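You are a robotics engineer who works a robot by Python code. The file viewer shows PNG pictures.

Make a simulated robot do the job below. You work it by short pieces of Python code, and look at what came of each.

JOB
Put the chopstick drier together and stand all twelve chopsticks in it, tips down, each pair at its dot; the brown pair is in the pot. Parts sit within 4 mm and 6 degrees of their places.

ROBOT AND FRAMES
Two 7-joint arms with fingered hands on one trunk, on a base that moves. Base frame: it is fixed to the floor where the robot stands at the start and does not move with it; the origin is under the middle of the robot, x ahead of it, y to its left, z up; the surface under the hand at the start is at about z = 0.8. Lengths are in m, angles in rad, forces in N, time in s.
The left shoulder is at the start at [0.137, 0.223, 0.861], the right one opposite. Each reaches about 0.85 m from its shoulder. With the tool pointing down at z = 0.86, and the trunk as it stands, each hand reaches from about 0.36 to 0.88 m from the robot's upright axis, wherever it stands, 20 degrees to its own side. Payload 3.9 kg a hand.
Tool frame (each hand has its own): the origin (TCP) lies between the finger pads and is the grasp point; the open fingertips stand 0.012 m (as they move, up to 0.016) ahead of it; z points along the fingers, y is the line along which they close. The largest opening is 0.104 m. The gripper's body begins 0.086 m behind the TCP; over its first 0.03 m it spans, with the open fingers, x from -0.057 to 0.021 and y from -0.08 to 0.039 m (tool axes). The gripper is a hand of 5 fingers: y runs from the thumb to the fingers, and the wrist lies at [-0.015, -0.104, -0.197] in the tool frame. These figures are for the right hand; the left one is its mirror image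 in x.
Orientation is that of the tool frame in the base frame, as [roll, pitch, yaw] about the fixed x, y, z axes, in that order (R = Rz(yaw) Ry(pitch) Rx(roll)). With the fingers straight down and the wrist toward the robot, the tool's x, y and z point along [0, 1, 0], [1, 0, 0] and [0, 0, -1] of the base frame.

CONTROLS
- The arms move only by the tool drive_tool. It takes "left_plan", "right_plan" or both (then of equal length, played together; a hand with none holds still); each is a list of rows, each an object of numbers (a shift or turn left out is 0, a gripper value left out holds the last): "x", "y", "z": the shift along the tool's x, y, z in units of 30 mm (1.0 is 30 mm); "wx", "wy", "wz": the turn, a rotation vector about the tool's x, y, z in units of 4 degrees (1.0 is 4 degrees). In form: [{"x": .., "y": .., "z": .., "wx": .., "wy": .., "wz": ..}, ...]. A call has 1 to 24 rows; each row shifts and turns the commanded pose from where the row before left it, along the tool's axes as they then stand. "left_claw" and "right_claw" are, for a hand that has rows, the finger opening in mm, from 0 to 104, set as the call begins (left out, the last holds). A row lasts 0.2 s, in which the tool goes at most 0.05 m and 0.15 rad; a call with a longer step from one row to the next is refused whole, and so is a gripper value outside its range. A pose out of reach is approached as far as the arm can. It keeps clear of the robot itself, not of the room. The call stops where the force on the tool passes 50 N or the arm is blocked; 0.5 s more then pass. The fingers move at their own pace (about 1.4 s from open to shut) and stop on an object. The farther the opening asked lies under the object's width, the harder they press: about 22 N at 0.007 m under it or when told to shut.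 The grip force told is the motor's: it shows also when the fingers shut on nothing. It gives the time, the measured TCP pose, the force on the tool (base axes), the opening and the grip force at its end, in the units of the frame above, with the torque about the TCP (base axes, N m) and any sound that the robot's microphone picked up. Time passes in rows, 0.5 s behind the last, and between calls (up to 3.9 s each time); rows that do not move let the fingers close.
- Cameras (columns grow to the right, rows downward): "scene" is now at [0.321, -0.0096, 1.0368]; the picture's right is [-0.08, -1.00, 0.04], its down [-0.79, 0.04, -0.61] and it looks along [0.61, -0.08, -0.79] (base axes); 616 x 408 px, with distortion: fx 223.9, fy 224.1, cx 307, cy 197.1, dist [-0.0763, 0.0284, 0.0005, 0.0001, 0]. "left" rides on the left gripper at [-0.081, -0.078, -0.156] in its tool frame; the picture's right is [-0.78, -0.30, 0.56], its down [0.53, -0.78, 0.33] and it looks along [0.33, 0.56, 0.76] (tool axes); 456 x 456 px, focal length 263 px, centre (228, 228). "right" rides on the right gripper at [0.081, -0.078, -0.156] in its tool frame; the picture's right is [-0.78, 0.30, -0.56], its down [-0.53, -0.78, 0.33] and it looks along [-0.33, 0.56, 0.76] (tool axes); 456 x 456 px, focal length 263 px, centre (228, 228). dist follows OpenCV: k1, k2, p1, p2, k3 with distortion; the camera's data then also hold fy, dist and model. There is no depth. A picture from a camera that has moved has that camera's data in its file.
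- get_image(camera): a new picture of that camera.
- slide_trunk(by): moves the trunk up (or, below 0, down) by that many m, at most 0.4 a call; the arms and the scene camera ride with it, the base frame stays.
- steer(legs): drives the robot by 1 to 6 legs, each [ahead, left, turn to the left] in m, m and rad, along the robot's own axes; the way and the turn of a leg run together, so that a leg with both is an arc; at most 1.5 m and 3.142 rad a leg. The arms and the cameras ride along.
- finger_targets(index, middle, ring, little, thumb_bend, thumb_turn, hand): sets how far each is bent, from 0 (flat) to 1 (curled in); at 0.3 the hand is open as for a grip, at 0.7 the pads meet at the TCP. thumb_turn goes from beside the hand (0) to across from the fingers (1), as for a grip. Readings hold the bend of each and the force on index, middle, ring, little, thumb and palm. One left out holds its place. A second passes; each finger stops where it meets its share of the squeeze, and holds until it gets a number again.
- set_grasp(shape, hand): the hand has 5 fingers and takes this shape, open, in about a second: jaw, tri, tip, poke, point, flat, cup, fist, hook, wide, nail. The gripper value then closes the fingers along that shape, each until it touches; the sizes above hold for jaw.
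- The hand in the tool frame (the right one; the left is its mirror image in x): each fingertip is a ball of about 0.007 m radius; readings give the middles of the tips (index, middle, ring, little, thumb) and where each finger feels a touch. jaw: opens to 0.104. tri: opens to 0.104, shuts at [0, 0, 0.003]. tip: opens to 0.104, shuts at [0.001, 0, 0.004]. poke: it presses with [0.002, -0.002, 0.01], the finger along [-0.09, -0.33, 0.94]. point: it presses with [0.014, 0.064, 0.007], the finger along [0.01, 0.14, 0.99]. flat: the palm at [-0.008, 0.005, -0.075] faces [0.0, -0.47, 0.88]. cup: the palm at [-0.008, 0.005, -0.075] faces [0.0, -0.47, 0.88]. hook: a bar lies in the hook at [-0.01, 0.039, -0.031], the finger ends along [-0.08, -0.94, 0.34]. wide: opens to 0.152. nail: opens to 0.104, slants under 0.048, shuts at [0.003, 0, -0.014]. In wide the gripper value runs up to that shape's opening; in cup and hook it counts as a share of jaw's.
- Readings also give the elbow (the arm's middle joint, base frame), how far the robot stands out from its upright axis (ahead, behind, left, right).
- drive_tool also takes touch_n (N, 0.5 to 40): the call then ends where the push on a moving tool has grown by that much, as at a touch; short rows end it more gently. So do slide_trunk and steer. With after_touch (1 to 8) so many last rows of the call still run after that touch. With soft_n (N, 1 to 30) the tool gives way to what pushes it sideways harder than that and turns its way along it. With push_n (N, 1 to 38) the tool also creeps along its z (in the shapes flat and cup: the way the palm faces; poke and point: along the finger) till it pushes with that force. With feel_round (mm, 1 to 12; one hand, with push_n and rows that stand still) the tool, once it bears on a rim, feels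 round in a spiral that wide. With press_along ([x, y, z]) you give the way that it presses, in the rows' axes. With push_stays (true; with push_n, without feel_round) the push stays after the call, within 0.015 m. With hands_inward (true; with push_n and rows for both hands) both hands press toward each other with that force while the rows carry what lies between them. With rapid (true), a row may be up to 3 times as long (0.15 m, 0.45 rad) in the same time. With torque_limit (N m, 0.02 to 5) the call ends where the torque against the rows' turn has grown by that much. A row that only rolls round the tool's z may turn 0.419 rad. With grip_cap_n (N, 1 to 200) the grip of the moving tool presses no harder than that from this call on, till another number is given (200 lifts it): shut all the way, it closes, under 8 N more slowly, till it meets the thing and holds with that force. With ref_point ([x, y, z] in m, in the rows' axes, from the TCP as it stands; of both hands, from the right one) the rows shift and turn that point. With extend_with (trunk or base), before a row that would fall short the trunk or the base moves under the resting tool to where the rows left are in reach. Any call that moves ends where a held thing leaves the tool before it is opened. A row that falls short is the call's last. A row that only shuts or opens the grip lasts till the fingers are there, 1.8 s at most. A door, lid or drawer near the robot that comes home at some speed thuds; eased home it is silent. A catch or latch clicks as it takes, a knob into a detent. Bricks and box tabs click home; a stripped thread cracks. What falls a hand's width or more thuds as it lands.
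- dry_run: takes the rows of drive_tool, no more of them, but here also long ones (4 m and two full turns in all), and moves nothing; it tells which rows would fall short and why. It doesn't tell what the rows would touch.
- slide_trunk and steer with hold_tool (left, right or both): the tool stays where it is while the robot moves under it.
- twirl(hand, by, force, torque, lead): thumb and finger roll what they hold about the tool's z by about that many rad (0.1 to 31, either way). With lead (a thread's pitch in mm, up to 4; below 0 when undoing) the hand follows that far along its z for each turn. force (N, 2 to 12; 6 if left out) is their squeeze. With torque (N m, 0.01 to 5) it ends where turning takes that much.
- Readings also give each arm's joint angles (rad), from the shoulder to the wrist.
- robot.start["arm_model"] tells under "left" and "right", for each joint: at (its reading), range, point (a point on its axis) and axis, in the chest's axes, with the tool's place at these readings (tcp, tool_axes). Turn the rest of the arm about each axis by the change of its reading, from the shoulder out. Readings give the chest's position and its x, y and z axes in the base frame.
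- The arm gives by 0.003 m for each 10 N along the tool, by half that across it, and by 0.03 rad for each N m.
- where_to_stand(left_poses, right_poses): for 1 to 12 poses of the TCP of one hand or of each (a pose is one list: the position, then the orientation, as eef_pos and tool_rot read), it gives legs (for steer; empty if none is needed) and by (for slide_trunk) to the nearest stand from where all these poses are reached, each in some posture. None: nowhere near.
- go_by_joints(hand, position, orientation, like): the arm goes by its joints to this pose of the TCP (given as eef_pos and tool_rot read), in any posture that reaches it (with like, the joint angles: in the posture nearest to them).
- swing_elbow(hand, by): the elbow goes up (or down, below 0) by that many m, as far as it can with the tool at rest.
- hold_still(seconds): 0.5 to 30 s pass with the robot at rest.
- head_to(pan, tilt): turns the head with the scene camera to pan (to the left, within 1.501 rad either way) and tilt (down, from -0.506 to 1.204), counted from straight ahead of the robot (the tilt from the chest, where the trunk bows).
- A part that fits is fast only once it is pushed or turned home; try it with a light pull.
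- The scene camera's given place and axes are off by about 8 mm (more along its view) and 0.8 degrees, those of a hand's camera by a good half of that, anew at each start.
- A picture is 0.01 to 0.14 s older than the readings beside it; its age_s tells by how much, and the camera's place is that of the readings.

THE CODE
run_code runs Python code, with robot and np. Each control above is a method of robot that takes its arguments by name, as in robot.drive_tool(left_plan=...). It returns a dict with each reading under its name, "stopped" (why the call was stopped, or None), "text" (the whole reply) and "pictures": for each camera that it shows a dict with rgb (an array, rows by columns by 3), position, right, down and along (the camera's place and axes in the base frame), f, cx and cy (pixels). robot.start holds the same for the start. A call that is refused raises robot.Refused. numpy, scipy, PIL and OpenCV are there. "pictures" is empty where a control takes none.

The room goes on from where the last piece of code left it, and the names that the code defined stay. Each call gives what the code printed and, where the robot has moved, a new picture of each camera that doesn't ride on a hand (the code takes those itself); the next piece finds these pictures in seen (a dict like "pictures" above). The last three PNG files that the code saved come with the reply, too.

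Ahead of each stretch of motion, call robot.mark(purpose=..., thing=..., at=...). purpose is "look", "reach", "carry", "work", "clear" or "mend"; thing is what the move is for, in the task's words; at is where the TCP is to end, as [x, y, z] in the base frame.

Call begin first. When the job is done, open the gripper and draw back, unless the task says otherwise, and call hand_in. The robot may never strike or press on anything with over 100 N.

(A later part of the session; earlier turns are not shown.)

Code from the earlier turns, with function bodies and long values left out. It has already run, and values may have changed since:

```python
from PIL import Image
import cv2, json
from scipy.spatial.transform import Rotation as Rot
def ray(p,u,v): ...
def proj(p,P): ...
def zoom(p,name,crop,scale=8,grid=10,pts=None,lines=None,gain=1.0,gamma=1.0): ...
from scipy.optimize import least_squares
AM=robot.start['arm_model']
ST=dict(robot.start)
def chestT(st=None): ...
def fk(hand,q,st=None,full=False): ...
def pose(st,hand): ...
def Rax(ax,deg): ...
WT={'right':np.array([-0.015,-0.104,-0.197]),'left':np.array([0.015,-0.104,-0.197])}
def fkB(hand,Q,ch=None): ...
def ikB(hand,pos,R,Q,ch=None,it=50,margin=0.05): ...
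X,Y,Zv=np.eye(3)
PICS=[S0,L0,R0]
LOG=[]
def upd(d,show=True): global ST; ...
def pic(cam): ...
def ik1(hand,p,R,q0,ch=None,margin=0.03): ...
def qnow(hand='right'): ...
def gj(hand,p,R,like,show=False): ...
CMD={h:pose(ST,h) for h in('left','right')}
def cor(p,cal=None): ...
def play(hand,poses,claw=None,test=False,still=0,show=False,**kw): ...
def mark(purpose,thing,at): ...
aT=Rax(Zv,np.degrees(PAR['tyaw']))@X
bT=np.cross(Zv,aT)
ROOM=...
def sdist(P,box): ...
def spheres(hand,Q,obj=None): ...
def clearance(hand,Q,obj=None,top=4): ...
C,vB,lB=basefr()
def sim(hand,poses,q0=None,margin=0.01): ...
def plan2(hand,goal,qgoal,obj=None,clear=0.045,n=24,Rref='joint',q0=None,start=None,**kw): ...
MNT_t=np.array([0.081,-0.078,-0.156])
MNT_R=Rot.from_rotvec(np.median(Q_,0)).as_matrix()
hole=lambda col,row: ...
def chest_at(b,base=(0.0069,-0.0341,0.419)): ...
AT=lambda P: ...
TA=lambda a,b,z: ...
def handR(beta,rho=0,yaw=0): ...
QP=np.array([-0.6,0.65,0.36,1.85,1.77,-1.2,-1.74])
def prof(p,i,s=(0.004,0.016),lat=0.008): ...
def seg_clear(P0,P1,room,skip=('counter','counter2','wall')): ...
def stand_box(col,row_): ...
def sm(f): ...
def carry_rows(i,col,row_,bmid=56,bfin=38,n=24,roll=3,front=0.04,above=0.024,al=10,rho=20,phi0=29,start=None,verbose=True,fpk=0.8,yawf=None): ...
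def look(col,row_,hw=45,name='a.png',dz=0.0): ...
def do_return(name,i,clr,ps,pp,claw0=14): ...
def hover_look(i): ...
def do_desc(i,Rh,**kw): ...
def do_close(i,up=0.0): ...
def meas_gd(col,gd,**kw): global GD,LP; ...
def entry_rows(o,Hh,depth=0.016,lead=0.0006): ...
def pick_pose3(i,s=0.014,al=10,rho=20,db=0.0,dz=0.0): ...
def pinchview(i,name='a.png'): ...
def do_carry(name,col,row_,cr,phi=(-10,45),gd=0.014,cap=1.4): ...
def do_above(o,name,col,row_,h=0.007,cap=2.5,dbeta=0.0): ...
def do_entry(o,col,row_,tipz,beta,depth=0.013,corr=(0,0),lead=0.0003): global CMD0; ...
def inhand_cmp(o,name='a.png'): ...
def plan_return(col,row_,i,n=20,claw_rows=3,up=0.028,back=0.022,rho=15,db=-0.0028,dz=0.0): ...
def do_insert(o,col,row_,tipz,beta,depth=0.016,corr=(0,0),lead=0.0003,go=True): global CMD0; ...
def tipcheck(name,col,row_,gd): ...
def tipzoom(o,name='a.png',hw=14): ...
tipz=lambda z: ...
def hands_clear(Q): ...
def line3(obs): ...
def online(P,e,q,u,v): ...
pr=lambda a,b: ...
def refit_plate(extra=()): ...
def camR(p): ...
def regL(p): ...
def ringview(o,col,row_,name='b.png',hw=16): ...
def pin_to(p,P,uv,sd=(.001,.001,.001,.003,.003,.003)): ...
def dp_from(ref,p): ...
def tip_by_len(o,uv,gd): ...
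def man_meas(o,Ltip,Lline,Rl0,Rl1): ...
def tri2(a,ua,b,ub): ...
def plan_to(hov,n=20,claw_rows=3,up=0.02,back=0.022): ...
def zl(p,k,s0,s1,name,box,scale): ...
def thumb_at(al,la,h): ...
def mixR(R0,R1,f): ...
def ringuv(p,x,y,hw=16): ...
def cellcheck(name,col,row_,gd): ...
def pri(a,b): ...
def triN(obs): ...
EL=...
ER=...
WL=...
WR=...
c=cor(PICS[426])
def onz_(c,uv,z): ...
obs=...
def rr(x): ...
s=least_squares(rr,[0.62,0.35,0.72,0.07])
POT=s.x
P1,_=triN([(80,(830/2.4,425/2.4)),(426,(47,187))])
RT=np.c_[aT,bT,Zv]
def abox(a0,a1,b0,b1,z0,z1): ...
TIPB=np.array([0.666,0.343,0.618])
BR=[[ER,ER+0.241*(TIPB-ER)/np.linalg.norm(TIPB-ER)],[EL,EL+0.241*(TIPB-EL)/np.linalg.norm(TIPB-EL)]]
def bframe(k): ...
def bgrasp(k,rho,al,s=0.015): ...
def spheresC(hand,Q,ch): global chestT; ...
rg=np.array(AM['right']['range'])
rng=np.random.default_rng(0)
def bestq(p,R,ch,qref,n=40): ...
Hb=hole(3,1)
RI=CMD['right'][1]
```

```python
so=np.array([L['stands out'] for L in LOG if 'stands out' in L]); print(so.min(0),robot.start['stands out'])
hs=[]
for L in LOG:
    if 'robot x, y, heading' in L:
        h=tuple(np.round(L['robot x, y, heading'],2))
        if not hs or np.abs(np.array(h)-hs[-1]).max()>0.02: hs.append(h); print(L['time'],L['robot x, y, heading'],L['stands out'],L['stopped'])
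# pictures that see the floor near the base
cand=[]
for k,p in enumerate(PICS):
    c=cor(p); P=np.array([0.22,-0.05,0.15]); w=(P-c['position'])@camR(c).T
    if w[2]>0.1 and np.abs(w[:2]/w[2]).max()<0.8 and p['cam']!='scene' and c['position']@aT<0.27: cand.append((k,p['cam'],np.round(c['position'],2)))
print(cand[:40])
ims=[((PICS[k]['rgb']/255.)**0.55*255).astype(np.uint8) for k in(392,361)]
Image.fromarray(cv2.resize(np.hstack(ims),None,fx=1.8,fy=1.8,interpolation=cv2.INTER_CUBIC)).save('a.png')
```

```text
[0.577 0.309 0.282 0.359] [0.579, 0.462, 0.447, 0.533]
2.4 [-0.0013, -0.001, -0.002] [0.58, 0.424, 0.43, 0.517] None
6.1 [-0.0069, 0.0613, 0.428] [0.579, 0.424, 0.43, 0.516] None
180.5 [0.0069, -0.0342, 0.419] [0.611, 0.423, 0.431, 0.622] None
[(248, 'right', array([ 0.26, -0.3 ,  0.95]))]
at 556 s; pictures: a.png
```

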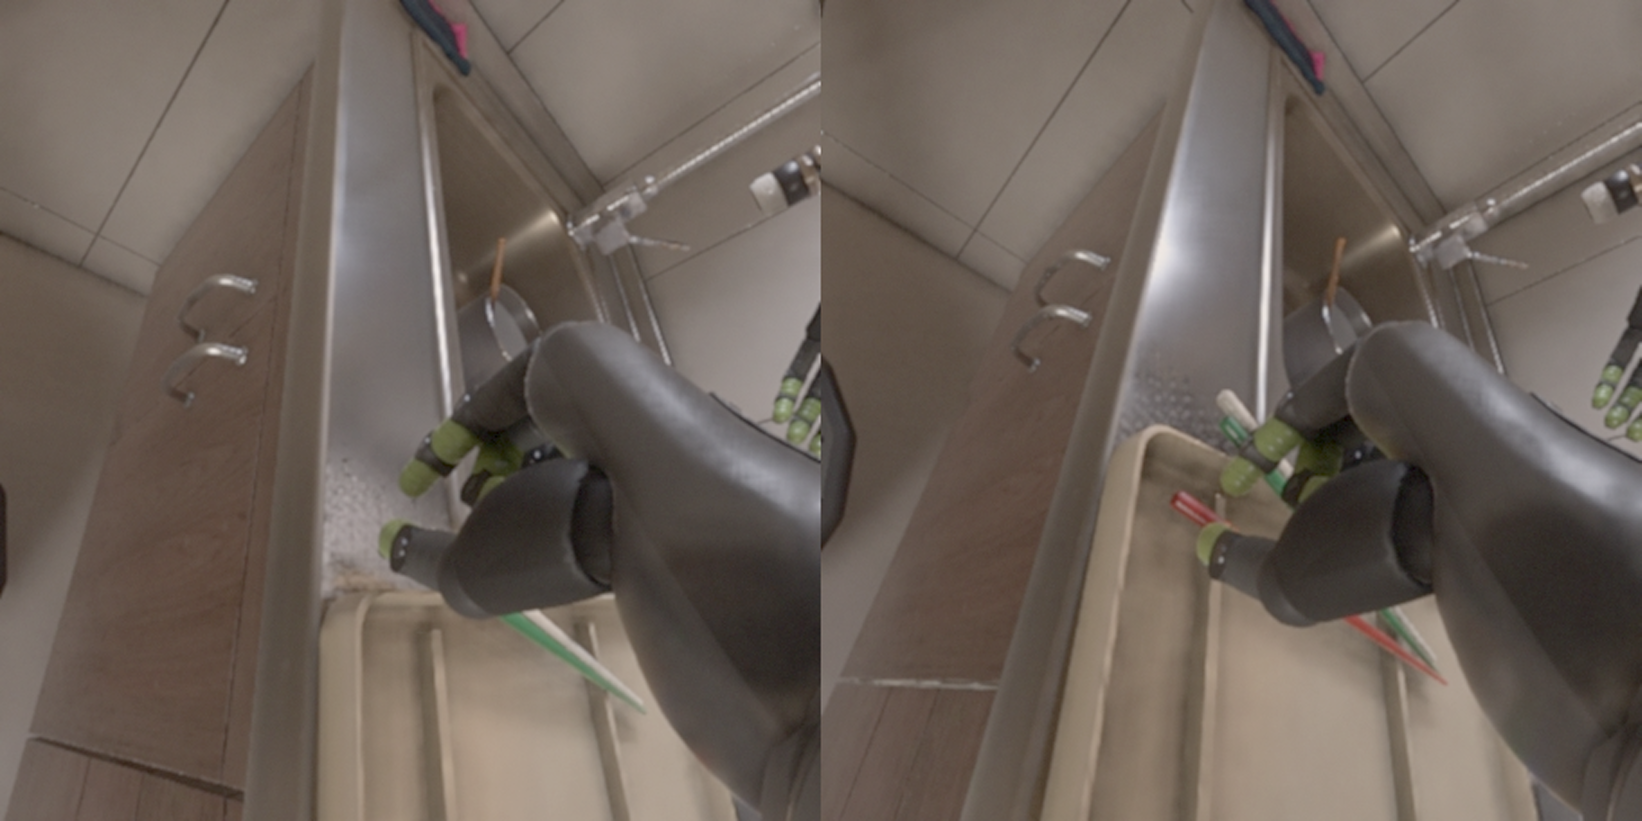

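```python
cand=[]
for k,p in enumerate(PICS):
    if p['cam']!='right': continue
    c=cor(p); P=np.array([0.2,-0.1,0.2]); w=(P-c['position'])@camR(c).T
    if w[2]>0.1 and np.abs(w[:2]/w[2]).max()<0.87 and c['position']@aT<0.26: cand.append((k,round(proj(c,P)[0][0])))
print(cand)
def rob(P,base=(0.0069,-0.0341,0.419)): return Rax(Zv,-np.degrees(base[2]))@(P-np.array([base[0],base[1],0]))
c=cor(PICS[361])
for z in(0.05,0.15,0.3):
    print(z,[(rob(onz_(c,uv,z)).round(2)[:2].tolist(),round(onz_(c,uv,z)@aT,3)) for uv in((3,200),(19,243),(15,275),(0,305))])
P,r=triN([(392,(158/1.8,270/1.8)),(361,((1022-821)/1.8,266/1.8))]); print('door bottom corner',AT(P).round(3),r)
P,r=triN([(392,(252/1.8,355/1.8)),(426,(205.5,301.5))]); print('handle top',AT(P).round(3),r)
ks=[k for k,u in sorted(cand,key=lambda x:-x[1])[:4]]
Image.fromarray(cv2.resize(np.hstack([((PICS[k]['rgb'][:,:200]/255.)**0.5*255).astype(np.uint8) for k in ks]),None,fx=2,fy=2,interpolation=cv2.INTER_CUBIC)).save('a.png'); print(ks)
```

```text
[]
0.05 [([0.23, 0.24], np.float64(0.155)), ([0.28, 0.12], np.float64(0.241)), ([0.28, 0.02], np.float64(0.27)), ([0.26, -0.06], np.float64(0.272))]
0.15 [([0.22, 0.19], np.float64(0.16)), ([0.27, 0.08], np.float64(0.237)), ([0.27, -0.0], np.float64(0.263)), ([0.25, -0.07], np.float64(0.265))]
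0.3 [([0.21, 0.12], np.float64(0.168)), ([0.25, 0.03], np.float64(0.231)), ([0.25, -0.04], np.float64(0.252)), ([0.23, -0.1], np.float64(0.254))]
door bottom corner [0.346 0.593 0.133] [1.8, 1.8]
handle top [0.355 0.174 0.574] [1.6, 1.6]
Traceback (most recent call last):
  File "code407", line 14, in <module>
    Image.fromarray(cv2.resize(np.hstack([((PICS[k]['rgb'][:,:200]/255.)**0.5*255).astype(np.uint8) for k in ks]),None,fx=2,fy=2,interpolation=cv2.INTER_CUBIC)).save('a.png'); print(ks)
                               ~~~~~~~~~^^^^^^^^^^^^^^^^^^^^^^^^^^^^^^^^^^^^^^^^^^^^^^^^^^^^^^^^^^^^^^^^^^^^^^^^^
ValueError: need at least one array to concatenate
at 556 s; pictures: none, as the robot has not moved
```

```python
import contextlib
@contextlib.contextmanager
def withch(ch):
    global chestT
    c0=chestT; chestT=lambda st=None:ch
    try: yield
    finally: chestT=c0
B0=np.array(ST['robot x, y, heading']); B1=np.r_[B0[:2]+0.13*bT[:2],0.62]; print(B0,B1)
def ch_for(B):
    Rc_,tc_=chestT(); dR=Rax(Zv,np.degrees(B[2]-B0[2])); return dR@Rc_,dR@(tc_-np.r_[B0[:2],0])+np.r_[B[:2],0]
CH0=chestT(); CH1=ch_for(B1); CHm=ch_for((B0+B1)/2)
pG,RG=bgrasp(0,-90,33); qG,pts,_=bestq(pG,RG,CH1,[0.7,0.3,-0.6,1.1,0.7,-1.0,-1.9],n=80); print(qG.round(2),pts[[3,5]].round(2),spheresC('right',qG,CH1))
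qU,pts,_=bestq(pG+[-0.03,-0.04,0.2],RG,CH1,qG,n=40); print(qU.round(2),pts[[3,5]].round(2),spheresC('right',qU,CH1))
with withch(CH1): SR,_n=spheres('right',np.array([qG,(qG+qU)/2,qU])); SR=SR.reshape(-1,4)
# left camera mount
Lp=PICS[[k for k,p in enumerate(PICS) if p['cam']=='left'][-1]]; pl,Rl=pose(ST,'left'); cL=cor(Lp); LM_R=Rl.T@camR(cL).T; LM_t=Rl.T@(np.array(cL['position'])-pl); print(LM_t.round(3))
rgL=np.array(AM['left']['range']); qL=qnow('left'); print(rgL.T.round(2),qL)
Ae,ee,lfe,upe=bframe(0)
def evalL(Q):
    out={}
    with withch(CH1): S,nm=spheres('left',Q); p,R,pts,_=fkB('left',Q)
    cl=np.min([ (sdist(S[...,:3],b)-S[...,3]).min(1) for b in ROOM.values()],0)
    with withch(CH0): S0,_=spheres('left',Q)
    cl0=np.min([ (sdist(S0[...,:3],b)-S0[...,3]).min(1) for b in ROOM.values()],0)
    rr_=(np.linalg.norm(S[:,:,None,:3]-SR[None,None,:,:3],axis=-1)-S[:,:,None,3]-SR[None,None,:,3]).min((1,2))
    body=(np.linalg.norm(S[:,2:,:2]-B1[:2],axis=-1)-S[:,2:,3]).min(1)
    c=p+R@LM_t; Rc_=R@LM_R
    def px(P): w=np.einsum('nij,ni->nj',Rc_,P-c); return 228+263*w[:,:2]/np.maximum(w[:,2:],1e-3)
    v=c-Ae; dist=np.linalg.norm(v,axis=1); v=v/dist[:,None]
    return dict(cl=cl,cl0=cl0,rr=rr_,body=body,uv=px(Ae),uvH=px(hole(3,1)),dist=dist,vl=v@lfe,vu=v@upe,c=c,p=p,R=R,el=pts[:,3])
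def costL(Q):
    o=evalL(Q); h=lambda x:np.maximum(0,x)
    J=60*(h(0.08-o['cl'])+h(0.07-o['cl0'])+h(0.09-o['rr'])+h(0.22-o['body']))+0.02*(h(290-o['uv'][:,0])+h(o['uv'][:,0]-420)+h(o['uv'][:,1]-420)+h(40-o['uv'][:,1]))+0.005*(h(o['uvH'][:,0]-440)+h(15-o['uvH'][:,1]))+3*o['dist']+3*h(0.05-o['vl'])+3*h(o['vl']-0.35)+2*h(np.abs(o['vu'])-0.45)+0.15*((Q-qL)**2).sum(1)+5*h(rgL[:,0]+0.25-Q).sum(1)+5*h(Q-rgL[:,1]+0.25).sum(1)
    return J
mu=qL.copy(); sg=np.full(7,0.7)
for it in range(30):
    Q=mu+sg*rng.normal(size=(1500,7)); J=costL(Q); el=Q[np.argsort(J)[:100]]; mu=el.mean(0); sg=0.8*el.std(0)+0.25*sg
qLp=mu; print(costL(mu[None]),mu.round(2),{k:np.round(v[0],2).tolist() for k,v in evalL(mu[None]).items()})
```

```text
[ 0.0069 -0.0341  0.419 ] [-0.0117  0.0946  0.62  ]
[ 0.65  0.16 -0.87  1.1   0.52 -1.02 -2.04] [[0.32 0.01 1.01]
 [0.42 0.3  0.97]] [(0.04, 'pot', 'hand0', 0), (0.041, 'rail', 'hand4', 0)]
[ 0.77  0.35 -0.8   1.75  0.65 -1.59 -1.82] [[ 0.37 -0.02  1.05]
 [ 0.39  0.26  1.17]] [(0.053, 'spout', 'hand2', 0), (0.134, 'arc', 'hand5', 0)]
[-0.079 -0.078 -0.152]
[[-1.15 -0.4  -2.57  0.03 -2.86 -2.01 -3.  ]
 [ 2.97  2.57  2.57  2.51  2.86  2.01  3.  ]] [ 1.229  0.113 -1.417  0.89   1.627 -0.602  0.696]
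[2.5218] [ 1.71  0.19 -1.29  0.88  1.81 -1.63 -0.9 ] {'cl': 0.08, 'cl0': 0.08, 'rr': 0.11, 'body': 0.37, 'uv': [290.18, 235.51], 'uvH': [139.11, 46.47], 'dist': 0.61, 'vl': 0.05, 'vu': 0.51, 'c': [0.32, 0.45, 1.36], 'p': [0.41, 0.45, 1.19], 'R': [[0.85, 0.51, -0.1], [0.52, -0.83, 0.2], [0.02, -0.22, -0.98]], 'el': [0.1, 0.51, 1.31]}
at 556 s; pictures: none, as the robot has not moved
```

```python
res=[]
for t_ in range(10):
    mu=np.array([0.3,0.5,-0.8,1.9,1.2,-0.9,0.3])+rng.normal(0,0.5,7); sg=np.full(7,0.4)
    for it in range(22):
        Q=mu+sg*rng.normal(size=(700,7)); J=costL(Q)-0.09*((Q-qL)**2).sum(1); el=Q[np.argsort(J)[:50]]; mu=el.mean(0); sg=0.8*el.std(0)+0.25*sg
    res.append((float(costL(mu[None])[0]-0.09*((mu-qL)**2).sum()),mu))
for J,mu in sorted(res,key=lambda x:x[0]):
    o_=evalL(mu[None]); print(round(J,2),mu.round(2),{k:np.round(v[0],2).tolist() for k,v in o_.items() if k!='R'})
```

```text
1.5 [ 0.04  0.82 -0.79  1.98  2.2  -0.39  1.75] {'cl': 0.09, 'cl0': 0.07, 'rr': 0.11, 'body': 0.26, 'uv': [385.92, 44.57], 'uvH': [299.9, 224.58], 'dist': 0.4, 'vl': 0.06, 'vu': -0.33, 'c': [0.14, 0.48, 0.93], 'p': [0.24, 0.32, 0.96], 'el': [-0.25, 0.49, 1.03]}
1.63 [ 0.26  0.65 -0.59  1.85  0.85 -0.44 -1.45] {'cl': 0.1, 'cl0': 0.09, 'rr': 0.09, 'body': 0.35, 'uv': [305.68, 114.77], 'uvH': [136.39, 17.28], 'dist': 0.38, 'vl': 0.06, 'vu': -0.34, 'c': [0.15, 0.47, 0.92], 'p': [0.33, 0.51, 0.93], 'el': [-0.17, 0.49, 1.01]}
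1.64 [ 0.27  0.66 -0.59  1.85  0.93 -0.41 -1.49] {'cl': 0.1, 'cl0': 0.09, 'rr': 0.09, 'body': 0.35, 'uv': [318.73, 112.81], 'uvH': [150.29, 16.71], 'dist': 0.38, 'vl': 0.07, 'vu': -0.33, 'c': [0.15, 0.48, 0.93], 'p': [0.33, 0.51, 0.94], 'el': [-0.17, 0.49, 1.01]}
1.65 [ 0.26  0.67 -0.59  1.88  0.83 -0.41 -1.43] {'cl': 0.1, 'cl0': 0.1, 'rr': 0.09, 'body': 0.35, 'uv': [316.4, 108.54], 'uvH': [143.54, 18.9], 'dist': 0.39, 'vl': 0.06, 'vu': -0.33, 'c': [0.15, 0.48, 0.93], 'p': [0.33, 0.51, 0.94], 'el': [-0.18, 0.49, 1.01]}
1.67 [ 0.29  0.6  -0.46  1.87  1.11 -0.6  -1.52] {'cl': 0.08, 'cl0': 0.09, 'rr': 0.09, 'body': 0.35, 'uv': [365.3, 134.78], 'uvH': [198.23, 16.55], 'dist': 0.39, 'vl': 0.06, 'vu': -0.23, 'c': [0.16, 0.47, 0.97], 'p': [0.34, 0.5, 0.97], 'el': [-0.16, 0.48, 1.0]}
1.68 [ 0.37  0.54 -0.42  1.91  1.06 -0.75 -1.41] {'cl': 0.08, 'cl0': 0.08, 'rr': 0.09, 'body': 0.35, 'uv': [403.69, 137.95], 'uvH': [217.04, 16.58], 'dist': 0.41, 'vl': 0.06, 'vu': -0.12, 'c': [0.17, 0.47, 1.01], 'p': [0.36, 0.5, 1.01], 'el': [-0.13, 0.49, 1.0]}
1.68 [ 0.32  0.55 -0.41  1.89  1.11 -0.7  -1.47] {'cl': 0.08, 'cl0': 0.08, 'rr': 0.09, 'body': 0.35, 'uv': [391.83, 140.33], 'uvH': [216.26, 16.61], 'dist': 0.4, 'vl': 0.06, 'vu': -0.17, 'c': [0.16, 0.47, 0.99], 'p': [0.35, 0.5, 1.0], 'el': [-0.14, 0.48, 1.0]}
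1.69 [ 0.35  0.5  -0.37  1.9   1.06 -0.8  -1.43] {'cl': 0.08, 'cl0': 0.08, 'rr': 0.09, 'body': 0.34, 'uv': [400.42, 141.05], 'uvH': [217.32, 16.79], 'dist': 0.41, 'vl': 0.06, 'vu': -0.12, 'c': [0.17, 0.47, 1.01], 'p': [0.36, 0.5, 1.01], 'el': [-0.12, 0.48, 1.0]}
1.96 [-0.28  1.14 -0.78  2.    1.69 -0.03  1.59] {'cl': 0.08, 'cl0': 0.07, 'rr': 0.27, 'body': 0.28, 'uv': [396.43, 209.41], 'uvH': [414.2, 371.93], 'dist': 0.53, 'vl': 0.05, 'vu': -0.42, 'c': [-0.0, 0.51, 0.93], 'p': [0.1, 0.39, 0.83], 'el': [-0.32, 0.51, 1.12]}
2.89 [ 0.81  1.88 -1.84  2.26  0.66  0.81 -1.55] {'cl': 0.08, 'cl0': 0.15, 'rr': 0.34, 'body': 0.32, 'uv': [354.27, 119.83], 'uvH': [223.2, 119.68], 'dist': 0.67, 'vl': 0.03, 'vu': -0.42, 'c': [-0.13, 0.53, 0.98], 'p': [0.04, 0.5, 1.05], 'el': [-0.37, 0.51, 1.32]}
at 556 s; pictures: none, as the robot has not moved
```

```python
def costL2(Q):
    o=evalL(Q); h=lambda x:np.maximum(0,x)
    return 60*(h(0.09-o['cl'])+h(0.08-o['cl0'])+h(0.14-o['rr'])+h(0.24-o['body']))+0.004*(h(290-o['uv'][:,0])+h(o['uv'][:,0]-430)+h(o['uv'][:,1]-420)+h(25-o['uv'][:,1]))+0.006*(h(o['uvH'][:,0]-430)+h(25-o['uvH'][:,1])+np.minimum(h(290-o['uvH'][:,0]),h(o['uvH'][:,1]-150)))+0.2*((Q-qL)**2).sum(1)+5*h(rgL[:,0]+0.25-Q).sum(1)+5*h(Q-rgL[:,1]+0.25).sum(1)
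res=[]
for t_ in range(5):
    mu=np.array([0.2,0.6,-0.8,1.9,1.7,-0.6,0.9])+rng.normal(0,0.3,7); sg=np.full(7,0.4)
    for it in range(25):
        Q=mu+sg*rng.normal(size=(700,7)); J=costL2(Q); el=Q[np.argsort(J)[:50]]; mu=el.mean(0); sg=0.8*el.std(0)+0.25*sg
    res.append((float(costL2(mu[None])[0]),mu))
for J,mu in sorted(res,key=lambda x:x[0]):
    o_=evalL(mu[None]); print(round(J,2),mu.round(2),{k:np.round(v[0],2).tolist() for k,v in o_.items() if k!='R'})
print(ST['right_fingertips'])
```

```text
0.98 [-0.09  0.96 -0.59  2.06  1.95 -0.58  1.25] {'cl': 0.09, 'cl0': 0.08, 'rr': 0.17, 'body': 0.27, 'uv': [291.15, 26.51], 'uvH': [384.24, 198.07], 'dist': 0.46, 'vl': 0.07, 'vu': -0.18, 'c': [0.11, 0.49, 1.02], 'p': [0.17, 0.33, 0.95], 'el': [-0.28, 0.5, 1.06]}
0.98 [-0.08  0.96 -0.58  2.06  1.9  -0.6   1.26] {'cl': 0.09, 'cl0': 0.08, 'rr': 0.17, 'body': 0.27, 'uv': [291.16, 26.61], 'uvH': [393.93, 195.09], 'dist': 0.46, 'vl': 0.07, 'vu': -0.17, 'c': [0.11, 0.49, 1.02], 'p': [0.17, 0.33, 0.95], 'el': [-0.28, 0.5, 1.06]}
0.98 [-0.04  0.91 -0.52  2.06  1.74 -0.75  1.36] {'cl': 0.09, 'cl0': 0.08, 'rr': 0.17, 'body': 0.29, 'uv': [290.87, 28.24], 'uvH': [424.8, 187.11], 'dist': 0.46, 'vl': 0.08, 'vu': -0.12, 'c': [0.13, 0.49, 1.04], 'p': [0.18, 0.33, 0.95], 'el': [-0.27, 0.5, 1.06]}
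0.99 [-0.11  0.96 -0.53  2.05  1.92 -0.66  1.2 ] {'cl': 0.09, 'cl0': 0.08, 'rr': 0.18, 'body': 0.28, 'uv': [290.98, 27.9], 'uvH': [402.99, 188.31], 'dist': 0.47, 'vl': 0.08, 'vu': -0.17, 'c': [0.11, 0.5, 1.03], 'p': [0.16, 0.34, 0.95], 'el': [-0.29, 0.5, 1.07]}
1.08 [-0.4   0.81 -0.37  1.87  2.03 -0.74  0.86] {'cl': 0.12, 'cl0': 0.08, 'rr': 0.26, 'body': 0.24, 'uv': [374.39, 31.62], 'uvH': [426.46, 204.92], 'dist': 0.49, 'vl': 0.03, 'vu': -0.39, 'c': [0.04, 0.49, 0.94], 'p': [0.11, 0.33, 0.87], 'el': [-0.33, 0.43, 1.04]}
[[0.0023, 0.0065, 0.0044], [-0.0086, -0.0043, -0.052], [-0.0249, -0.007, -0.0604], [-0.0356, -0.0077, -0.0651], [0.0011, -0.0096, 0.0027]]
at 556 s; pictures: none, as the robot has not moved
```

```python
for k,uvs in((392,[(1,129),(40,146.5),(79,165)]),(361,[(1,103),(55,135),(103,161)])):
    print([onz_(cor(PICS[k]),uv,0.0).round(3)[:2].tolist() for uv in uvs])
ims=[((PICS[k]['rgb']/255.)**0.6*255).astype(np.uint8) for k in(3,6)]
Image.fromarray(cv2.resize(np.vstack(ims),None,fx=1.6,fy=1.6,interpolation=cv2.INTER_CUBIC)).save('a.png')
# which stored pictures see the wall beside the future elbow?
P=np.array([-0.25,0.62,1.05]); cand=[]
for k,p in enumerate(PICS):
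    c=cor(p); w=(P-c['position'])@camR(c).T
    if w[2]>0.1 and np.abs(w[:2]/w[2]).max()<(1.3 if p['cam']=='scene' else 0.85): cand.append((k,p['cam'],proj(c,P)[0].round().tolist()))
print(cand[:30])
```

```text
[[0.021, 0.635], [0.134, 0.649], [0.268, 0.662]]
[[-0.089, 0.608], [0.083, 0.631], [0.264, 0.668]]
[]
at 556 s; pictures: a.png
```

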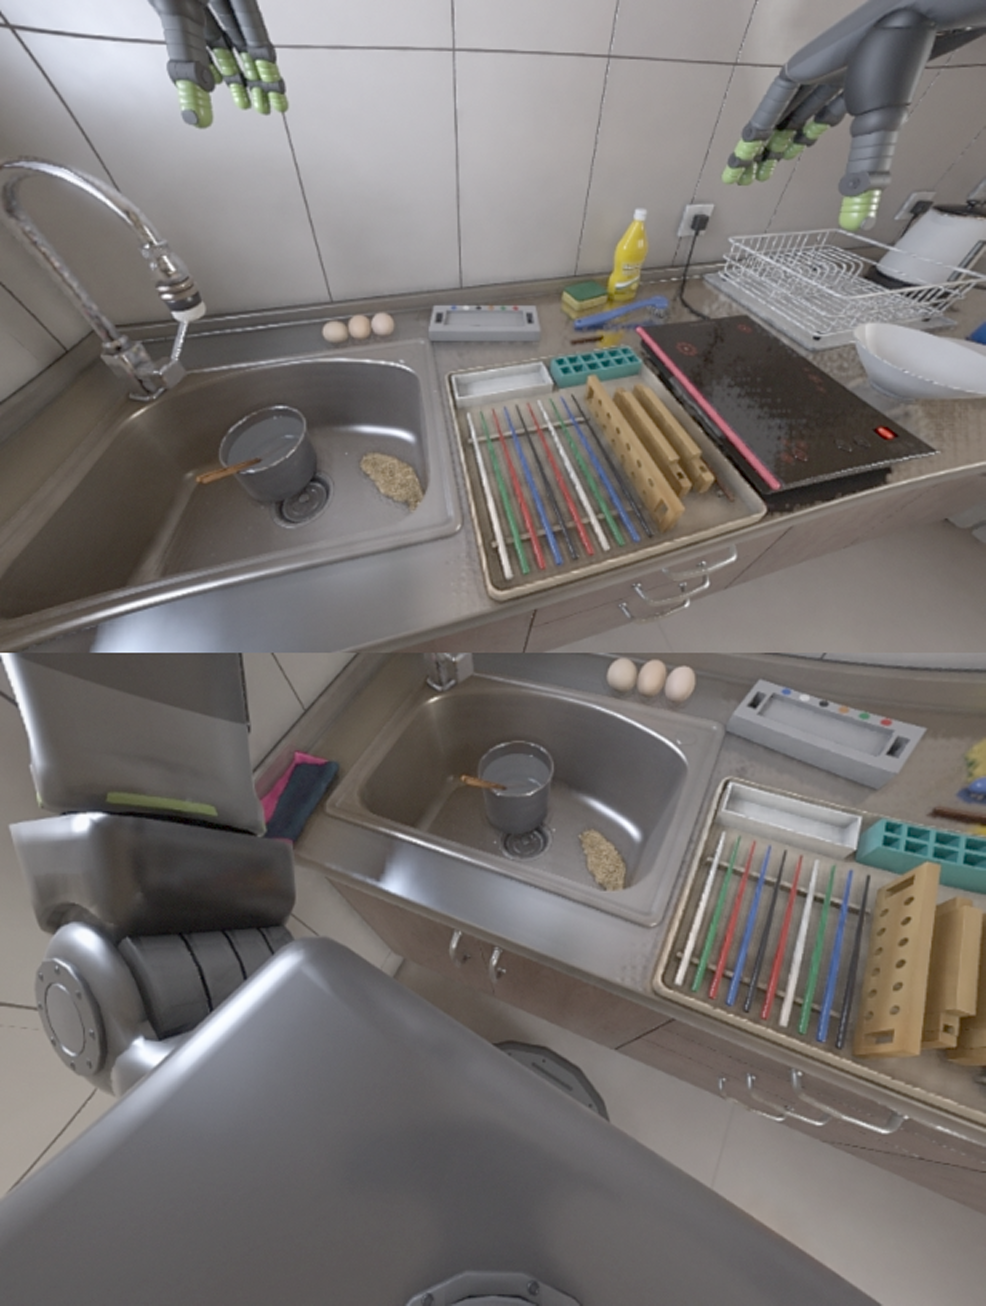

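```python
ROOM['side']=abox(-1,1,0.60,0.8,0,2)
res=[]
for t_ in range(6):
    mu=np.array([0.2,0.4,-0.6,1.9,1.7,-0.6,0.9])+rng.normal(0,0.3,7); sg=np.full(7,0.4)
    for it in range(25):
        Q=mu+sg*rng.normal(size=(700,7)); J=costL2(Q); el=Q[np.argsort(J)[:50]]; mu=el.mean(0); sg=0.8*el.std(0)+0.25*sg
    res.append((float(costL2(mu[None])[0]),mu))
res=sorted(res,key=lambda x:x[0])
for J,mu in res:
    o_=evalL(mu[None]); print(round(J,2),mu.round(2),{k:np.round(v[0],2).tolist() for k,v in o_.items() if k!='R'})
print(clearance('left',qL,None,4))
```

```text
1.19 [-0.38  0.68 -0.28  2.09  1.69 -0.76  1.23] {'cl': 0.09, 'cl0': 0.08, 'rr': 0.19, 'body': 0.25, 'uv': [291.15, 27.1], 'uvH': [381.08, 200.26], 'dist': 0.47, 'vl': 0.0, 'vu': -0.23, 'c': [0.08, 0.47, 1.01], 'p': [0.16, 0.31, 0.94], 'el': [-0.31, 0.4, 1.02]}
1.21 [-0.42  0.69 -0.25  2.08  1.68 -0.78  1.11] {'cl': 0.1, 'cl0': 0.08, 'rr': 0.2, 'body': 0.25, 'uv': [291.54, 26.6], 'uvH': [398.67, 190.82], 'dist': 0.48, 'vl': -0.01, 'vu': -0.24, 'c': [0.07, 0.46, 1.01], 'p': [0.14, 0.31, 0.93], 'el': [-0.32, 0.4, 1.02]}
1.21 [-0.51  0.74 -0.29  2.02  1.81 -0.58  0.9 ] {'cl': 0.09, 'cl0': 0.08, 'rr': 0.23, 'body': 0.24, 'uv': [317.0, 65.84], 'uvH': [402.5, 223.35], 'dist': 0.5, 'vl': -0.03, 'vu': -0.33, 'c': [0.04, 0.46, 0.97], 'p': [0.12, 0.32, 0.89], 'el': [-0.34, 0.4, 1.04]}
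1.22 [-0.49  0.7  -0.24  2.05  1.76 -0.7   0.95] {'cl': 0.1, 'cl0': 0.08, 'rr': 0.22, 'body': 0.24, 'uv': [297.41, 44.54], 'uvH': [396.05, 201.55], 'dist': 0.5, 'vl': -0.03, 'vu': -0.29, 'c': [0.05, 0.46, 0.99], 'p': [0.13, 0.31, 0.91], 'el': [-0.34, 0.39, 1.03]}
1.23 [-0.55  0.67 -0.23  1.97  1.83 -0.64  0.8 ] {'cl': 0.11, 'cl0': 0.08, 'rr': 0.25, 'body': 0.24, 'uv': [323.81, 70.65], 'uvH': [408.59, 224.4], 'dist': 0.51, 'vl': -0.04, 'vu': -0.36, 'c': [0.02, 0.46, 0.96], 'p': [0.11, 0.32, 0.87], 'el': [-0.35, 0.38, 1.03]}
1.29 [-0.27  0.62 -0.26  2.03  1.37 -0.33  0.64] {'cl': 0.09, 'cl0': 0.09, 'rr': 0.14, 'body': 0.31, 'uv': [231.37, 242.87], 'uvH': [428.63, 284.82], 'dist': 0.5, 'vl': -0.03, 'vu': -0.14, 'c': [0.08, 0.45, 1.06], 'p': [0.23, 0.41, 0.94], 'el': [-0.28, 0.41, 1.0]}
[(0.052, 'spout', 'fore1.00', 0), (0.081, 'arc', 'fore1.00', 0), (0.136, 'counter', 'hand0', 0), (0.147, 'sback', 'hand3', 0)]
at 556 s; pictures: none, as the robot has not moved
```

```python
qLp=res[0][1]
dRb=Rax(Zv,np.degrees(B1[2]-B0[2]))
def to0(p,R): return dRb.T@(p-np.r_[B1[:2],0])+np.r_[B0[:2],0],dRb.T@R
def to1(p,R): return dRb@(p-np.r_[B0[:2],0])+np.r_[B1[:2],0],dRb@R
N=22
offL=CMD['left'][0]-fk('left',qL)[0]
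ts=np.array([sm(k/N) for k in range(1,N+1)])
pL1,RL1=fk('left',qLp); pL1=pL1+offL; pL0,RL0=CMD['left']
PL=[]
for t in ts:
    pj,Rj=fk('left',qL+t*(qLp-qL)); PL.append((0.5*(pj+offL)+0.5*(pL0+t*(pL1-pL0))+0.03*np.sin(np.pi*t)*Zv,mixR(RL0,RL1,t)))
QL,eL=sim('left',[(p-offL,R) for p,R in PL]); print('left err',eL.max().round(4),QL[-1].round(2),clearance('left',QL,None,4))
print({k:np.round(v[0],2).tolist() for k,v in evalL(QL[-1:]).items() if k!='R'})
print([p.round(2).tolist() for p,R in PL[::4]])
# approach poses at the new stand
for off in([0,0,0.0],0.035*RG[:,2],0.06*RG[:,2]-0.02*Zv,0.08*RG[:,2]-0.08*Zv):
    q,_,pts=ik1('right',pG-np.array(off),RG,qG,CH1); print((pG-off).round(3),q.round(2),spheresC('right',q,CH1))
qR=qnow(); print(qR)
qT=qR+0.55*(qU-qR)
for f in(0.4,0.55,0.7):
    qT=qR+f*(qU-qR); pT,RT_=fk('right',qT); print(f,pT.round(3),to1(pT,RT_)[0].round(3),spheresC('right',qT,CH0),spheresC('right',qT,CH1))
```

```text
left err 0.0 [ 0.03  1.08 -0.92  2.09  2.32 -0.29  0.81] [(0.053, 'spout', 'fore1.00', 0), (0.067, 'rail', 'hand4', 16), (0.068, 'side', 'upper1.00', 15), (0.082, 'arc', 'fore1.00', 0)]
{'cl': -0.02, 'cl0': 0.08, 'rr': 0.19, 'body': 0.25, 'uv': [291.15, 27.1], 'uvH': [381.08, 200.26], 'dist': 0.47, 'vl': 0.0, 'vu': -0.23, 'c': [0.08, 0.47, 1.01], 'p': [0.16, 0.31, 0.94], 'el': [-0.28, 0.52, 1.1]}
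[[0.61, 0.1, 0.97], [0.56, 0.09, 0.96], [0.47, 0.09, 0.96], [0.36, 0.11, 0.95], [0.27, 0.13, 0.94], [0.22, 0.14, 0.94]]
[0.498 0.377 0.772] [ 0.65  0.16 -0.87  1.1   0.52 -1.02 -2.04] [(0.04, 'pot', 'hand0', 0), (0.041, 'rail', 'hand4', 0)]
[0.473 0.363 0.791] [ 0.6   0.22 -0.87  1.3   0.48 -1.12 -1.96] [(0.019, 'rail', 'hand4', 0), (0.072, 'pot', 'hand0', 0)]
[0.455 0.353 0.826] [ 0.58  0.26 -0.87  1.48  0.47 -1.24 -1.89] [(0.028, 'rail', 'hand4', 0), (0.109, 'pot', 'hand0', 0)]
[0.44  0.344 0.897] [ 0.62  0.29 -0.84  1.7   0.5  -1.45 -1.83] [(0.09, 'rail', 'hand1', 0), (0.097, 'spout', 'hand5', 0)]
[ 0.937  0.553 -0.176  1.101  0.995 -1.157 -1.393]
0.4 [ 0.702 -0.     1.026] [0.663 0.267 1.026] [(0.073, 's0f', 'hand0', 0), (0.073, 's1f', 'hand0', 0)] [(0.007, 'spout', 'hand4', 0), (0.032, 'arc', 'hand4', 0)]
0.55 [0.663 0.033 1.009] [0.618 0.291 1.009] [(0.107, 'pegL', 'hand0', 0), (0.113, 'postL', 'hand0', 0)] [(-0.018, 'spout', 'hand3', 0), (0.037, 'arc', 'hand6', 0)]
0.7 [0.62  0.061 0.995] [0.57  0.311 0.995] [(0.147, 'pegL', 'hand0', 0), (0.154, 'counter', 'hand0', 0)] [(-0.014, 'spout', 'hand3', 0), (0.063, 'arc', 'hand6', 0)]
at 556 s; pictures: none, as the robot has not moved
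```

```python
Qj=qL+np.linspace(0,1,30)[:,None]*(qLp-qL); print(clearance('left',Qj,None,4)); print(fkB('left',Qj)[0][::4].round(2).tolist())
for B in (B0,B0+0.33*(B1-B0),B0+0.66*(B1-B0),B1):
    with withch(ch_for(B)): print(clearance('left',qLp,None,2))
# right transit pose
p1=np.array([0.47,0.19,0.99]); RI1=dRb@CMD['right'][1]
R1_=mixR(RI1,RG,0.55); pT0,RT0=to0(p1,R1_); print(pT0.round(3))
qT,e_,pts=ik1('right',pT0,RT0,qR+0.55*(qU-qR)); print(qT.round(2),e_,pts[[3,5]].round(2))
for B in (B0,B0+0.5*(B1-B0),B1): print(spheresC('right',qT,ch_for(B)))
pc,Rc=CMD['right']
clr=[(pc,Rc)]*3+[(pc+f*(0.018*Zv-0.022*vB),Rc) for f in(0.2,0.55,1.0)]
Q,er=sim('right',clr)
ps=plan2('right',(pT0,RT0),qT,None,clear=0.04,n=14,q0=Q[-1],start=clr[-1])
Q,er=sim('right',clr+ps); print(er.max(),Q[-1].round(2),hands_clear(Q),clearance('right',Q[6:],None,3))
print(play('right',clr+ps,test=True))
c_=p1+R1_@MNT_t; w=(R1_@MNT_R).T@(Ae-c_); print('ends in right cam',228+263*w[:2]/w[2],np.linalg.norm(w))
```

```text
[(0.027, 'rail', 'hand4', 20), (0.051, 'counter', 'hand3', 11), (0.052, 'spout', 'fore1.00', 0), (0.081, 'arc', 'fore1.00', 0)]
[[0.61, 0.1, 0.97], [0.55, 0.07, 0.94], [0.5, 0.06, 0.92], [0.45, 0.06, 0.91], [0.39, 0.08, 0.91], [0.34, 0.1, 0.91], [0.28, 0.13, 0.92], [0.23, 0.14, 0.93]]
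[(0.081, 'rail', 'hand4', 0), (0.161, 'counter', 'hand3', 0)]
[(0.09, 'rail', 'hand4', 0), (0.149, 'side', 'upper1.00', 0)]
[(0.102, 'rail', 'hand4', 0), (0.121, 'side', 'upper1.00', 0)]
[(0.093, 'side', 'upper1.00', 0), (0.115, 'rail', 'hand4', 0)]
[ 0.498 -0.037  0.99 ]
[ 0.35  0.7  -0.38  2.21  0.8  -1.4  -1.34] 3.3467931562167625e-16 [[ 0.29 -0.37  1.03]
 [ 0.4  -0.13  1.17]]
[(0.13, 'cooker', 'upper1.00', 0), (0.144, 'rimR', 'upper1.00', 0)]
[(0.142, 'counter', 'upper1.00', 0), (0.162, 'cooker', 'upper1.00', 0)]
[(0.124, 'spout', 'hand3', 0), (0.141, 'counter', 'upper1.00', 0)]
cost 0.41 {'err': 0.0, 'margin': 0.307, 'dp': 0.028, 'dw': 0.087, 'dq': 0.085, 'length': 0.297, 'turn': 0.829, 'clear': 0.019} q end [ 0.35  0.71 -0.39  2.21  0.8  -1.39 -1.34] x [-0.08  0.01 -0.03  0.12 -0.04  0.03 -0.13 -0.04 -0.08 -0.03]
   tcp [[0.76, -0.1, 1.09], [0.68, -0.08, 1.06], [0.6, -0.07, 1.02], [0.51, -0.04, 0.99]] elbow z [1.1  1.07 1.06 1.05 1.03] [(0.019, 's4f', 'hand0', 0), (0.026, 's5f', 'hand0', 0), (0.041, 's2f', 'hand0', 0)]
4.448441691568893e-16 [ 0.35  0.71 -0.39  2.21  0.8  -1.39 -1.34] (0.117, 'hand3', 'hand2', 16) [(0.019, 's4f', 'hand0', 0), (0.026, 's5f', 'hand0', 0), (0.041, 's2f', 'hand0', 0)]
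20 rows: every row is in reach
every row is in reach
ends in right cam [200.0026 193.908 ] 0.4596466037816258
at 556 s; pictures: scene
```

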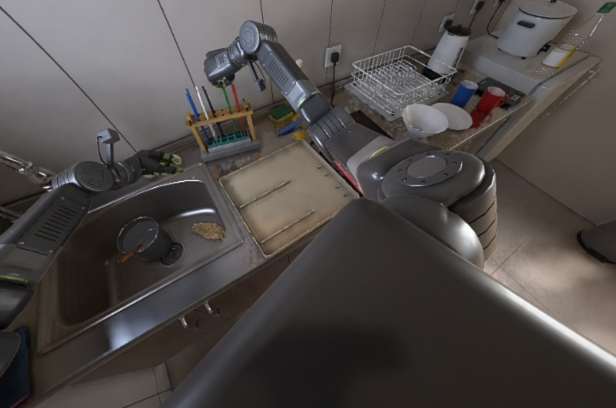

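```python
def costL3(Q):
    J=costL2(Q); h=lambda x:np.maximum(0,x)
    for f in(0.4,0.55,0.7,0.85):
        S,_=spheres('left',qL+f*(Q-qL)); J=J+40*h(0.075-np.min([(sdist(S[...,:3],ROOM[k])-S[...,3]).min(1) for k in('rail','counter','spout')],0))
    return J
mu=qLp.copy(); sg=np.full(7,0.25)
for it in range(30):
    Q=mu+sg*rng.normal(size=(700,7)); J=costL3(Q); el=Q[np.argsort(J)[:50]]; mu=el.mean(0); sg=0.8*el.std(0)+0.25*sg
qLp2=mu; print(costL3(mu[None]),mu.round(2),{k:np.round(v[0],2).tolist() for k,v in evalL(mu[None]).items() if k!='R'})
Qj=qL+np.linspace(0,1,30)[:,None]*(qLp2-qL); print(clearance('left',Qj[3:],None,4)); print(fkB('left',Qj)[0][::4].round(2).tolist())
with withch(CH1):
    print(clearance('left',qLp2,None,2))
SL,nl=spheres('left',qLp2[None]); SL=SL[0]; print(hands_clear(Q_:=sim('right',clr+ps)[0]))
```

```text
[1.347] [-0.29  0.54 -0.16  2.07  1.25 -0.53  0.79] {'cl': 0.09, 'cl0': 0.09, 'rr': 0.14, 'body': 0.3, 'uv': [234.27, 224.11], 'uvH': [429.52, 275.13], 'dist': 0.5, 'vl': -0.02, 'vu': -0.12, 'c': [0.09, 0.45, 1.07], 'p': [0.22, 0.4, 0.94], 'el': [-0.28, 0.38, 0.99]}
[(0.073, 'spout', 'fore1.00', 0), (0.074, 'rail', 'hand3', 20), (0.077, 'counter', 'hand3', 7), (0.116, 'arc', 'fore1.00', 0)]
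[[0.61, 0.1, 0.97], [0.56, 0.07, 0.95], [0.52, 0.06, 0.94], [0.49, 0.07, 0.93], [0.45, 0.1, 0.93], [0.41, 0.14, 0.93], [0.36, 0.18, 0.93], [0.31, 0.21, 0.94]]
[(0.091, 'side', 'fore1.00', 0), (0.092, 'rail', 'hand3', 0)]
(0.239, 'hand4', 'hand0', 19)
at 556 s; pictures: none, as the robot has not moved
```

```python
def costL4(Q):
    o=evalL(Q); h=lambda x:np.maximum(0,x)
    vis=lambda uv:np.minimum(h(290-uv[:,0]),h(uv[:,1]-135))+h(uv[:,0]-425)+h(35-uv[:,1])+h(uv[:,1]-420)+h(35-uv[:,0])
    J=60*(h(0.09-o['cl'])+h(0.08-o['cl0'])+h(0.13-o['rr'])+h(0.24-o['body']))+0.02*vis(o['uv'])+0.01*vis(o['uvH'])+0.15*((Q-qL)**2).sum(1)+5*h(rgL[:,0]+0.25-Q).sum(1)+5*h(Q-rgL[:,1]+0.25).sum(1)
    for f in(0.4,0.55,0.7,0.85):
        S,_=spheres('left',qL+f*(Q-qL)); J=J+40*h(0.07-np.min([(sdist(S[...,:3],ROOM[k])-S[...,3]).min(1) for k in('rail','counter','spout')],0))
    return J
res=[]
for t_ in range(6):
    mu=(qLp2 if t_%2 else qLp)+rng.normal(0,0.25,7); sg=np.full(7,0.3)
    for it in range(25):
        Q=mu+sg*rng.normal(size=(600,7)); J=costL4(Q); el=Q[np.argsort(J)[:40]]; mu=el.mean(0); sg=0.8*el.std(0)+0.25*sg
    res.append((float(costL4(mu[None])[0]),mu))
res=sorted(res,key=lambda x:x[0])
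for J,mu in res: print(round(J,2),mu.round(2),{k:np.round(v[0],2).tolist() for k,v in evalL(mu[None]).items() if k!='R'})
```

```text
0.69 [-0.11  0.55 -0.3   2.    1.55 -0.96  0.67] {'cl': 0.09, 'cl0': 0.09, 'rr': 0.13, 'body': 0.28, 'uv': [150.66, 90.68], 'uvH': [362.76, 124.71], 'dist': 0.46, 'vl': -0.05, 'vu': -0.06, 'c': [0.13, 0.43, 1.07], 'p': [0.2, 0.31, 0.95], 'el': [-0.24, 0.41, 0.98]}
0.69 [-0.14  0.57 -0.3   1.99  1.59 -0.85  0.68] {'cl': 0.09, 'cl0': 0.09, 'rr': 0.13, 'body': 0.29, 'uv': [165.55, 109.08], 'uvH': [360.86, 158.56], 'dist': 0.47, 'vl': -0.03, 'vu': -0.08, 'c': [0.12, 0.44, 1.06], 'p': [0.21, 0.32, 0.95], 'el': [-0.25, 0.41, 0.98]}
0.71 [-0.14  0.54 -0.27  2.    1.54 -0.89  0.69] {'cl': 0.09, 'cl0': 0.09, 'rr': 0.13, 'body': 0.29, 'uv': [168.01, 111.13], 'uvH': [367.57, 154.33], 'dist': 0.47, 'vl': -0.03, 'vu': -0.08, 'c': [0.13, 0.44, 1.06], 'p': [0.21, 0.32, 0.95], 'el': [-0.25, 0.41, 0.98]}
0.71 [-0.16  0.55 -0.27  2.    1.55 -0.86  0.7 ] {'cl': 0.09, 'cl0': 0.09, 'rr': 0.13, 'body': 0.29, 'uv': [171.47, 115.95], 'uvH': [365.35, 165.76], 'dist': 0.47, 'vl': -0.03, 'vu': -0.08, 'c': [0.12, 0.44, 1.06], 'p': [0.21, 0.32, 0.95], 'el': [-0.25, 0.4, 0.98]}
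0.72 [-0.15  0.48 -0.22  1.99  1.54 -0.98  0.69] {'cl': 0.09, 'cl0': 0.08, 'rr': 0.13, 'body': 0.29, 'uv': [162.13, 99.09], 'uvH': [361.72, 148.47], 'dist': 0.46, 'vl': -0.03, 'vu': -0.08, 'c': [0.13, 0.44, 1.06], 'p': [0.21, 0.32, 0.95], 'el': [-0.24, 0.39, 0.97]}
0.73 [-0.18  0.52 -0.24  2.    1.61 -0.88  0.69] {'cl': 0.09, 'cl0': 0.09, 'rr': 0.13, 'body': 0.29, 'uv': [161.31, 109.55], 'uvH': [348.22, 168.88], 'dist': 0.47, 'vl': -0.02, 'vu': -0.09, 'c': [0.12, 0.45, 1.06], 'p': [0.21, 0.32, 0.96], 'el': [-0.25, 0.4, 0.98]}
at 556 s; pictures: none, as the robot has not moved
```

```python
qLp=res[0][1]; pL1,RL1=fk('left',qLp)
Qj=qL+np.linspace(0,1,30)[:,None]*(qLp-qL); print(clearance('left',Qj[3:],None,3))
mark('clear','brown chopsticks',pL1)
d=gj('left',pL1,RL1,qLp)
SL,nl=spheres('left',qnow('left')[None]); SL=SL[0]
Q,er=sim('right',clr+ps); hc=hands_clear(Q); print(hc, ST['right_finger forces'])
if not d['stopped'] and hc[0]>0.06:
    mark('clear','green chopstick',ps[-1][0]); d=play('right',clr+ps,claw=14)
    Lp=pic('left'); Rp=pic('right'); Image.fromarray(cv2.resize(np.hstack([Lp['rgb'],Rp['rgb']]),None,fx=1.7,fy=1.7,interpolation=cv2.INTER_CUBIC)).save('a.png')
print(ST['stands out'],ST['left_elbow'])
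```

```text
[(0.069, 'spout', 'fore1.00', 0), (0.071, 'counter', 'hand3', 9), (0.078, 'rail', 'hand3', 17)]
t 559.8 stopped None pos [0.2599 0.131  0.9467] err [-0.0003 -0.001  -0.0009] rot err [-0.003  0.001 -0.004] F [-1.1, -0.5, 0.2] T [0.0, -0.03, -0.01] open 0.0297 grip 0.1
   q [-0.103, 0.562, -0.314, 1.99, 1.564, -0.948, 0.665] elbow [-0.1544, 0.3278, 0.9843] ff [0.1, 0.0, 0.0, 0.0, 0.1, 0.1]
(0.196, 'hand4', 'hand0', 19) [2.2, 0.1, 0.1, 0.0, 2.4, 0.0]
t 566.0 stopped None pos [ 0.4974 -0.0357  0.9892] err [-0.0005  0.0011 -0.0008] rot err [0.011 0.004 0.003] F [0.1, 0.4, -0.6] T [0.01, 0.0, -0.02] open 0.0155 grip 0.2
   q [0.333, 0.698, -0.37, 2.197, 0.805, -1.381, -1.354] elbow [0.2854, -0.3742, 1.0304] ff [0.1, 0.0, 0.1, 0.0, 0.0, 0.0]
   >> right joints allow a turn about the tool's z of: [1.571, -3.316]
[0.46, 0.311, 0.468, 0.506] [-0.1544, 0.3278, 0.9843]
at 566 s; pictures: scene, a.png
```

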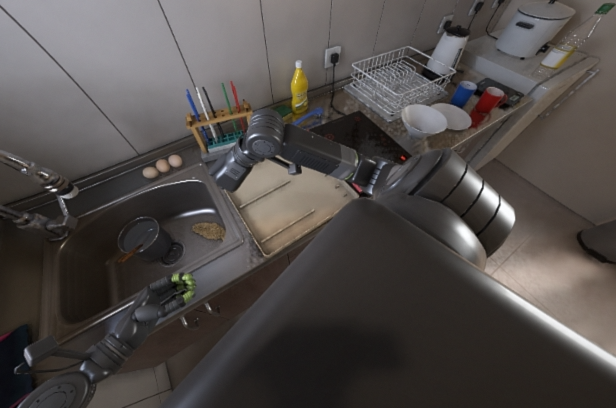

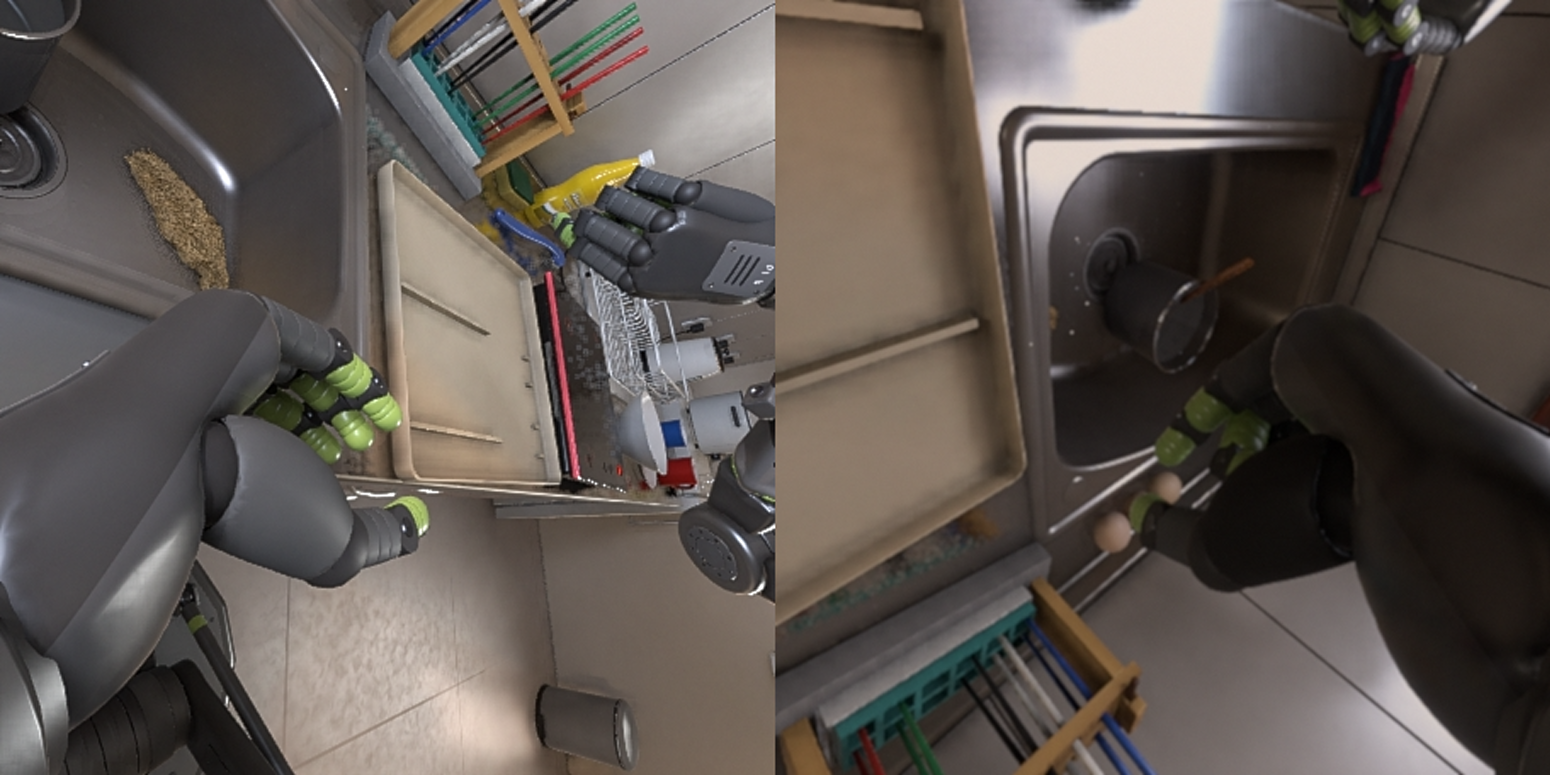

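```python
th=B0[2]+0.5*(B1[2]-B0[2]); dv=Rax(Zv,-np.degrees(th))@np.r_[B1[:2]-B0[:2],0]; print(dv)
mark('reach','brown chopstick',p1)
pre={h:pose(ST,h) for h in('left','right')}
d=robot.steer(legs=[[float(dv[0]),float(dv[1]),float(B1[2]-B0[2])]]); upd(d,False)
print(d['stopped'],ST['robot x, y, heading'],ST['stands out'],ST['left_elbow'],ST['right_eef_pos'],ST['chest position'],ST['trunk travel left (down, up)'],d.get('heard'))
Bn=np.array(ST['robot x, y, heading']); dRn=Rax(Zv,np.degrees(Bn[2]-B0[2]))
for h in('left','right'):
    p_,R_=CMD[h]; CMD[h]=(dRn@(p_-np.r_[B0[:2],0])+np.r_[Bn[:2],0],dRn@R_); print(h,(pose(ST,h)[0]-CMD[h][0]).round(4),Rot.from_matrix(pose(ST,h)[1]@CMD[h][1].T).as_rotvec().round(3))
SL,nl=spheres('left',qnow('left')[None]); SL=SL[0]
Lp=pic('left'); Rp=pic('right'); S=pic('scene'); Image.fromarray(cv2.resize(np.hstack([Lp['rgb'],Rp['rgb']]),None,fx=1.7,fy=1.7,interpolation=cv2.INTER_CUBIC)).save('a.png')
ims=[]
for p in(Lp,Rp,S):
    uv=proj(cor(p),Ae+0.03*ee)[0]; u0,v0=int(uv[0]-25),int(uv[1]-25); ims.append(zoom(cor(p),None,(u0,v0,u0+50,v0+50),11,grid=10,gamma=0.6,pts=[BR[k][0]+s*(BR[k][1]-BR[k][0]) for k in(0,1) for s in(0,0.15,0.3,0.45)]))
Image.fromarray(np.hstack(ims)).save('b.png')
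```

```text
[0.0478 0.1209 0.    ]
None [-0.0087, 0.091, 0.623] [0.461, 0.311, 0.469, 0.504] [-0.2359, 0.4159, 0.9835] [0.4714, 0.19, 0.9897] [-0.032, 0.0802, 1.265] [-0.379, 0.012] None
left [-0.0013  0.0015 -0.0002] [-0.006 -0.001 -0.008]
right [-0.0013  0.0021 -0.0003] [ 0.001  0.    -0.004]
at 568 s; pictures: scene, a.png, b.png
```

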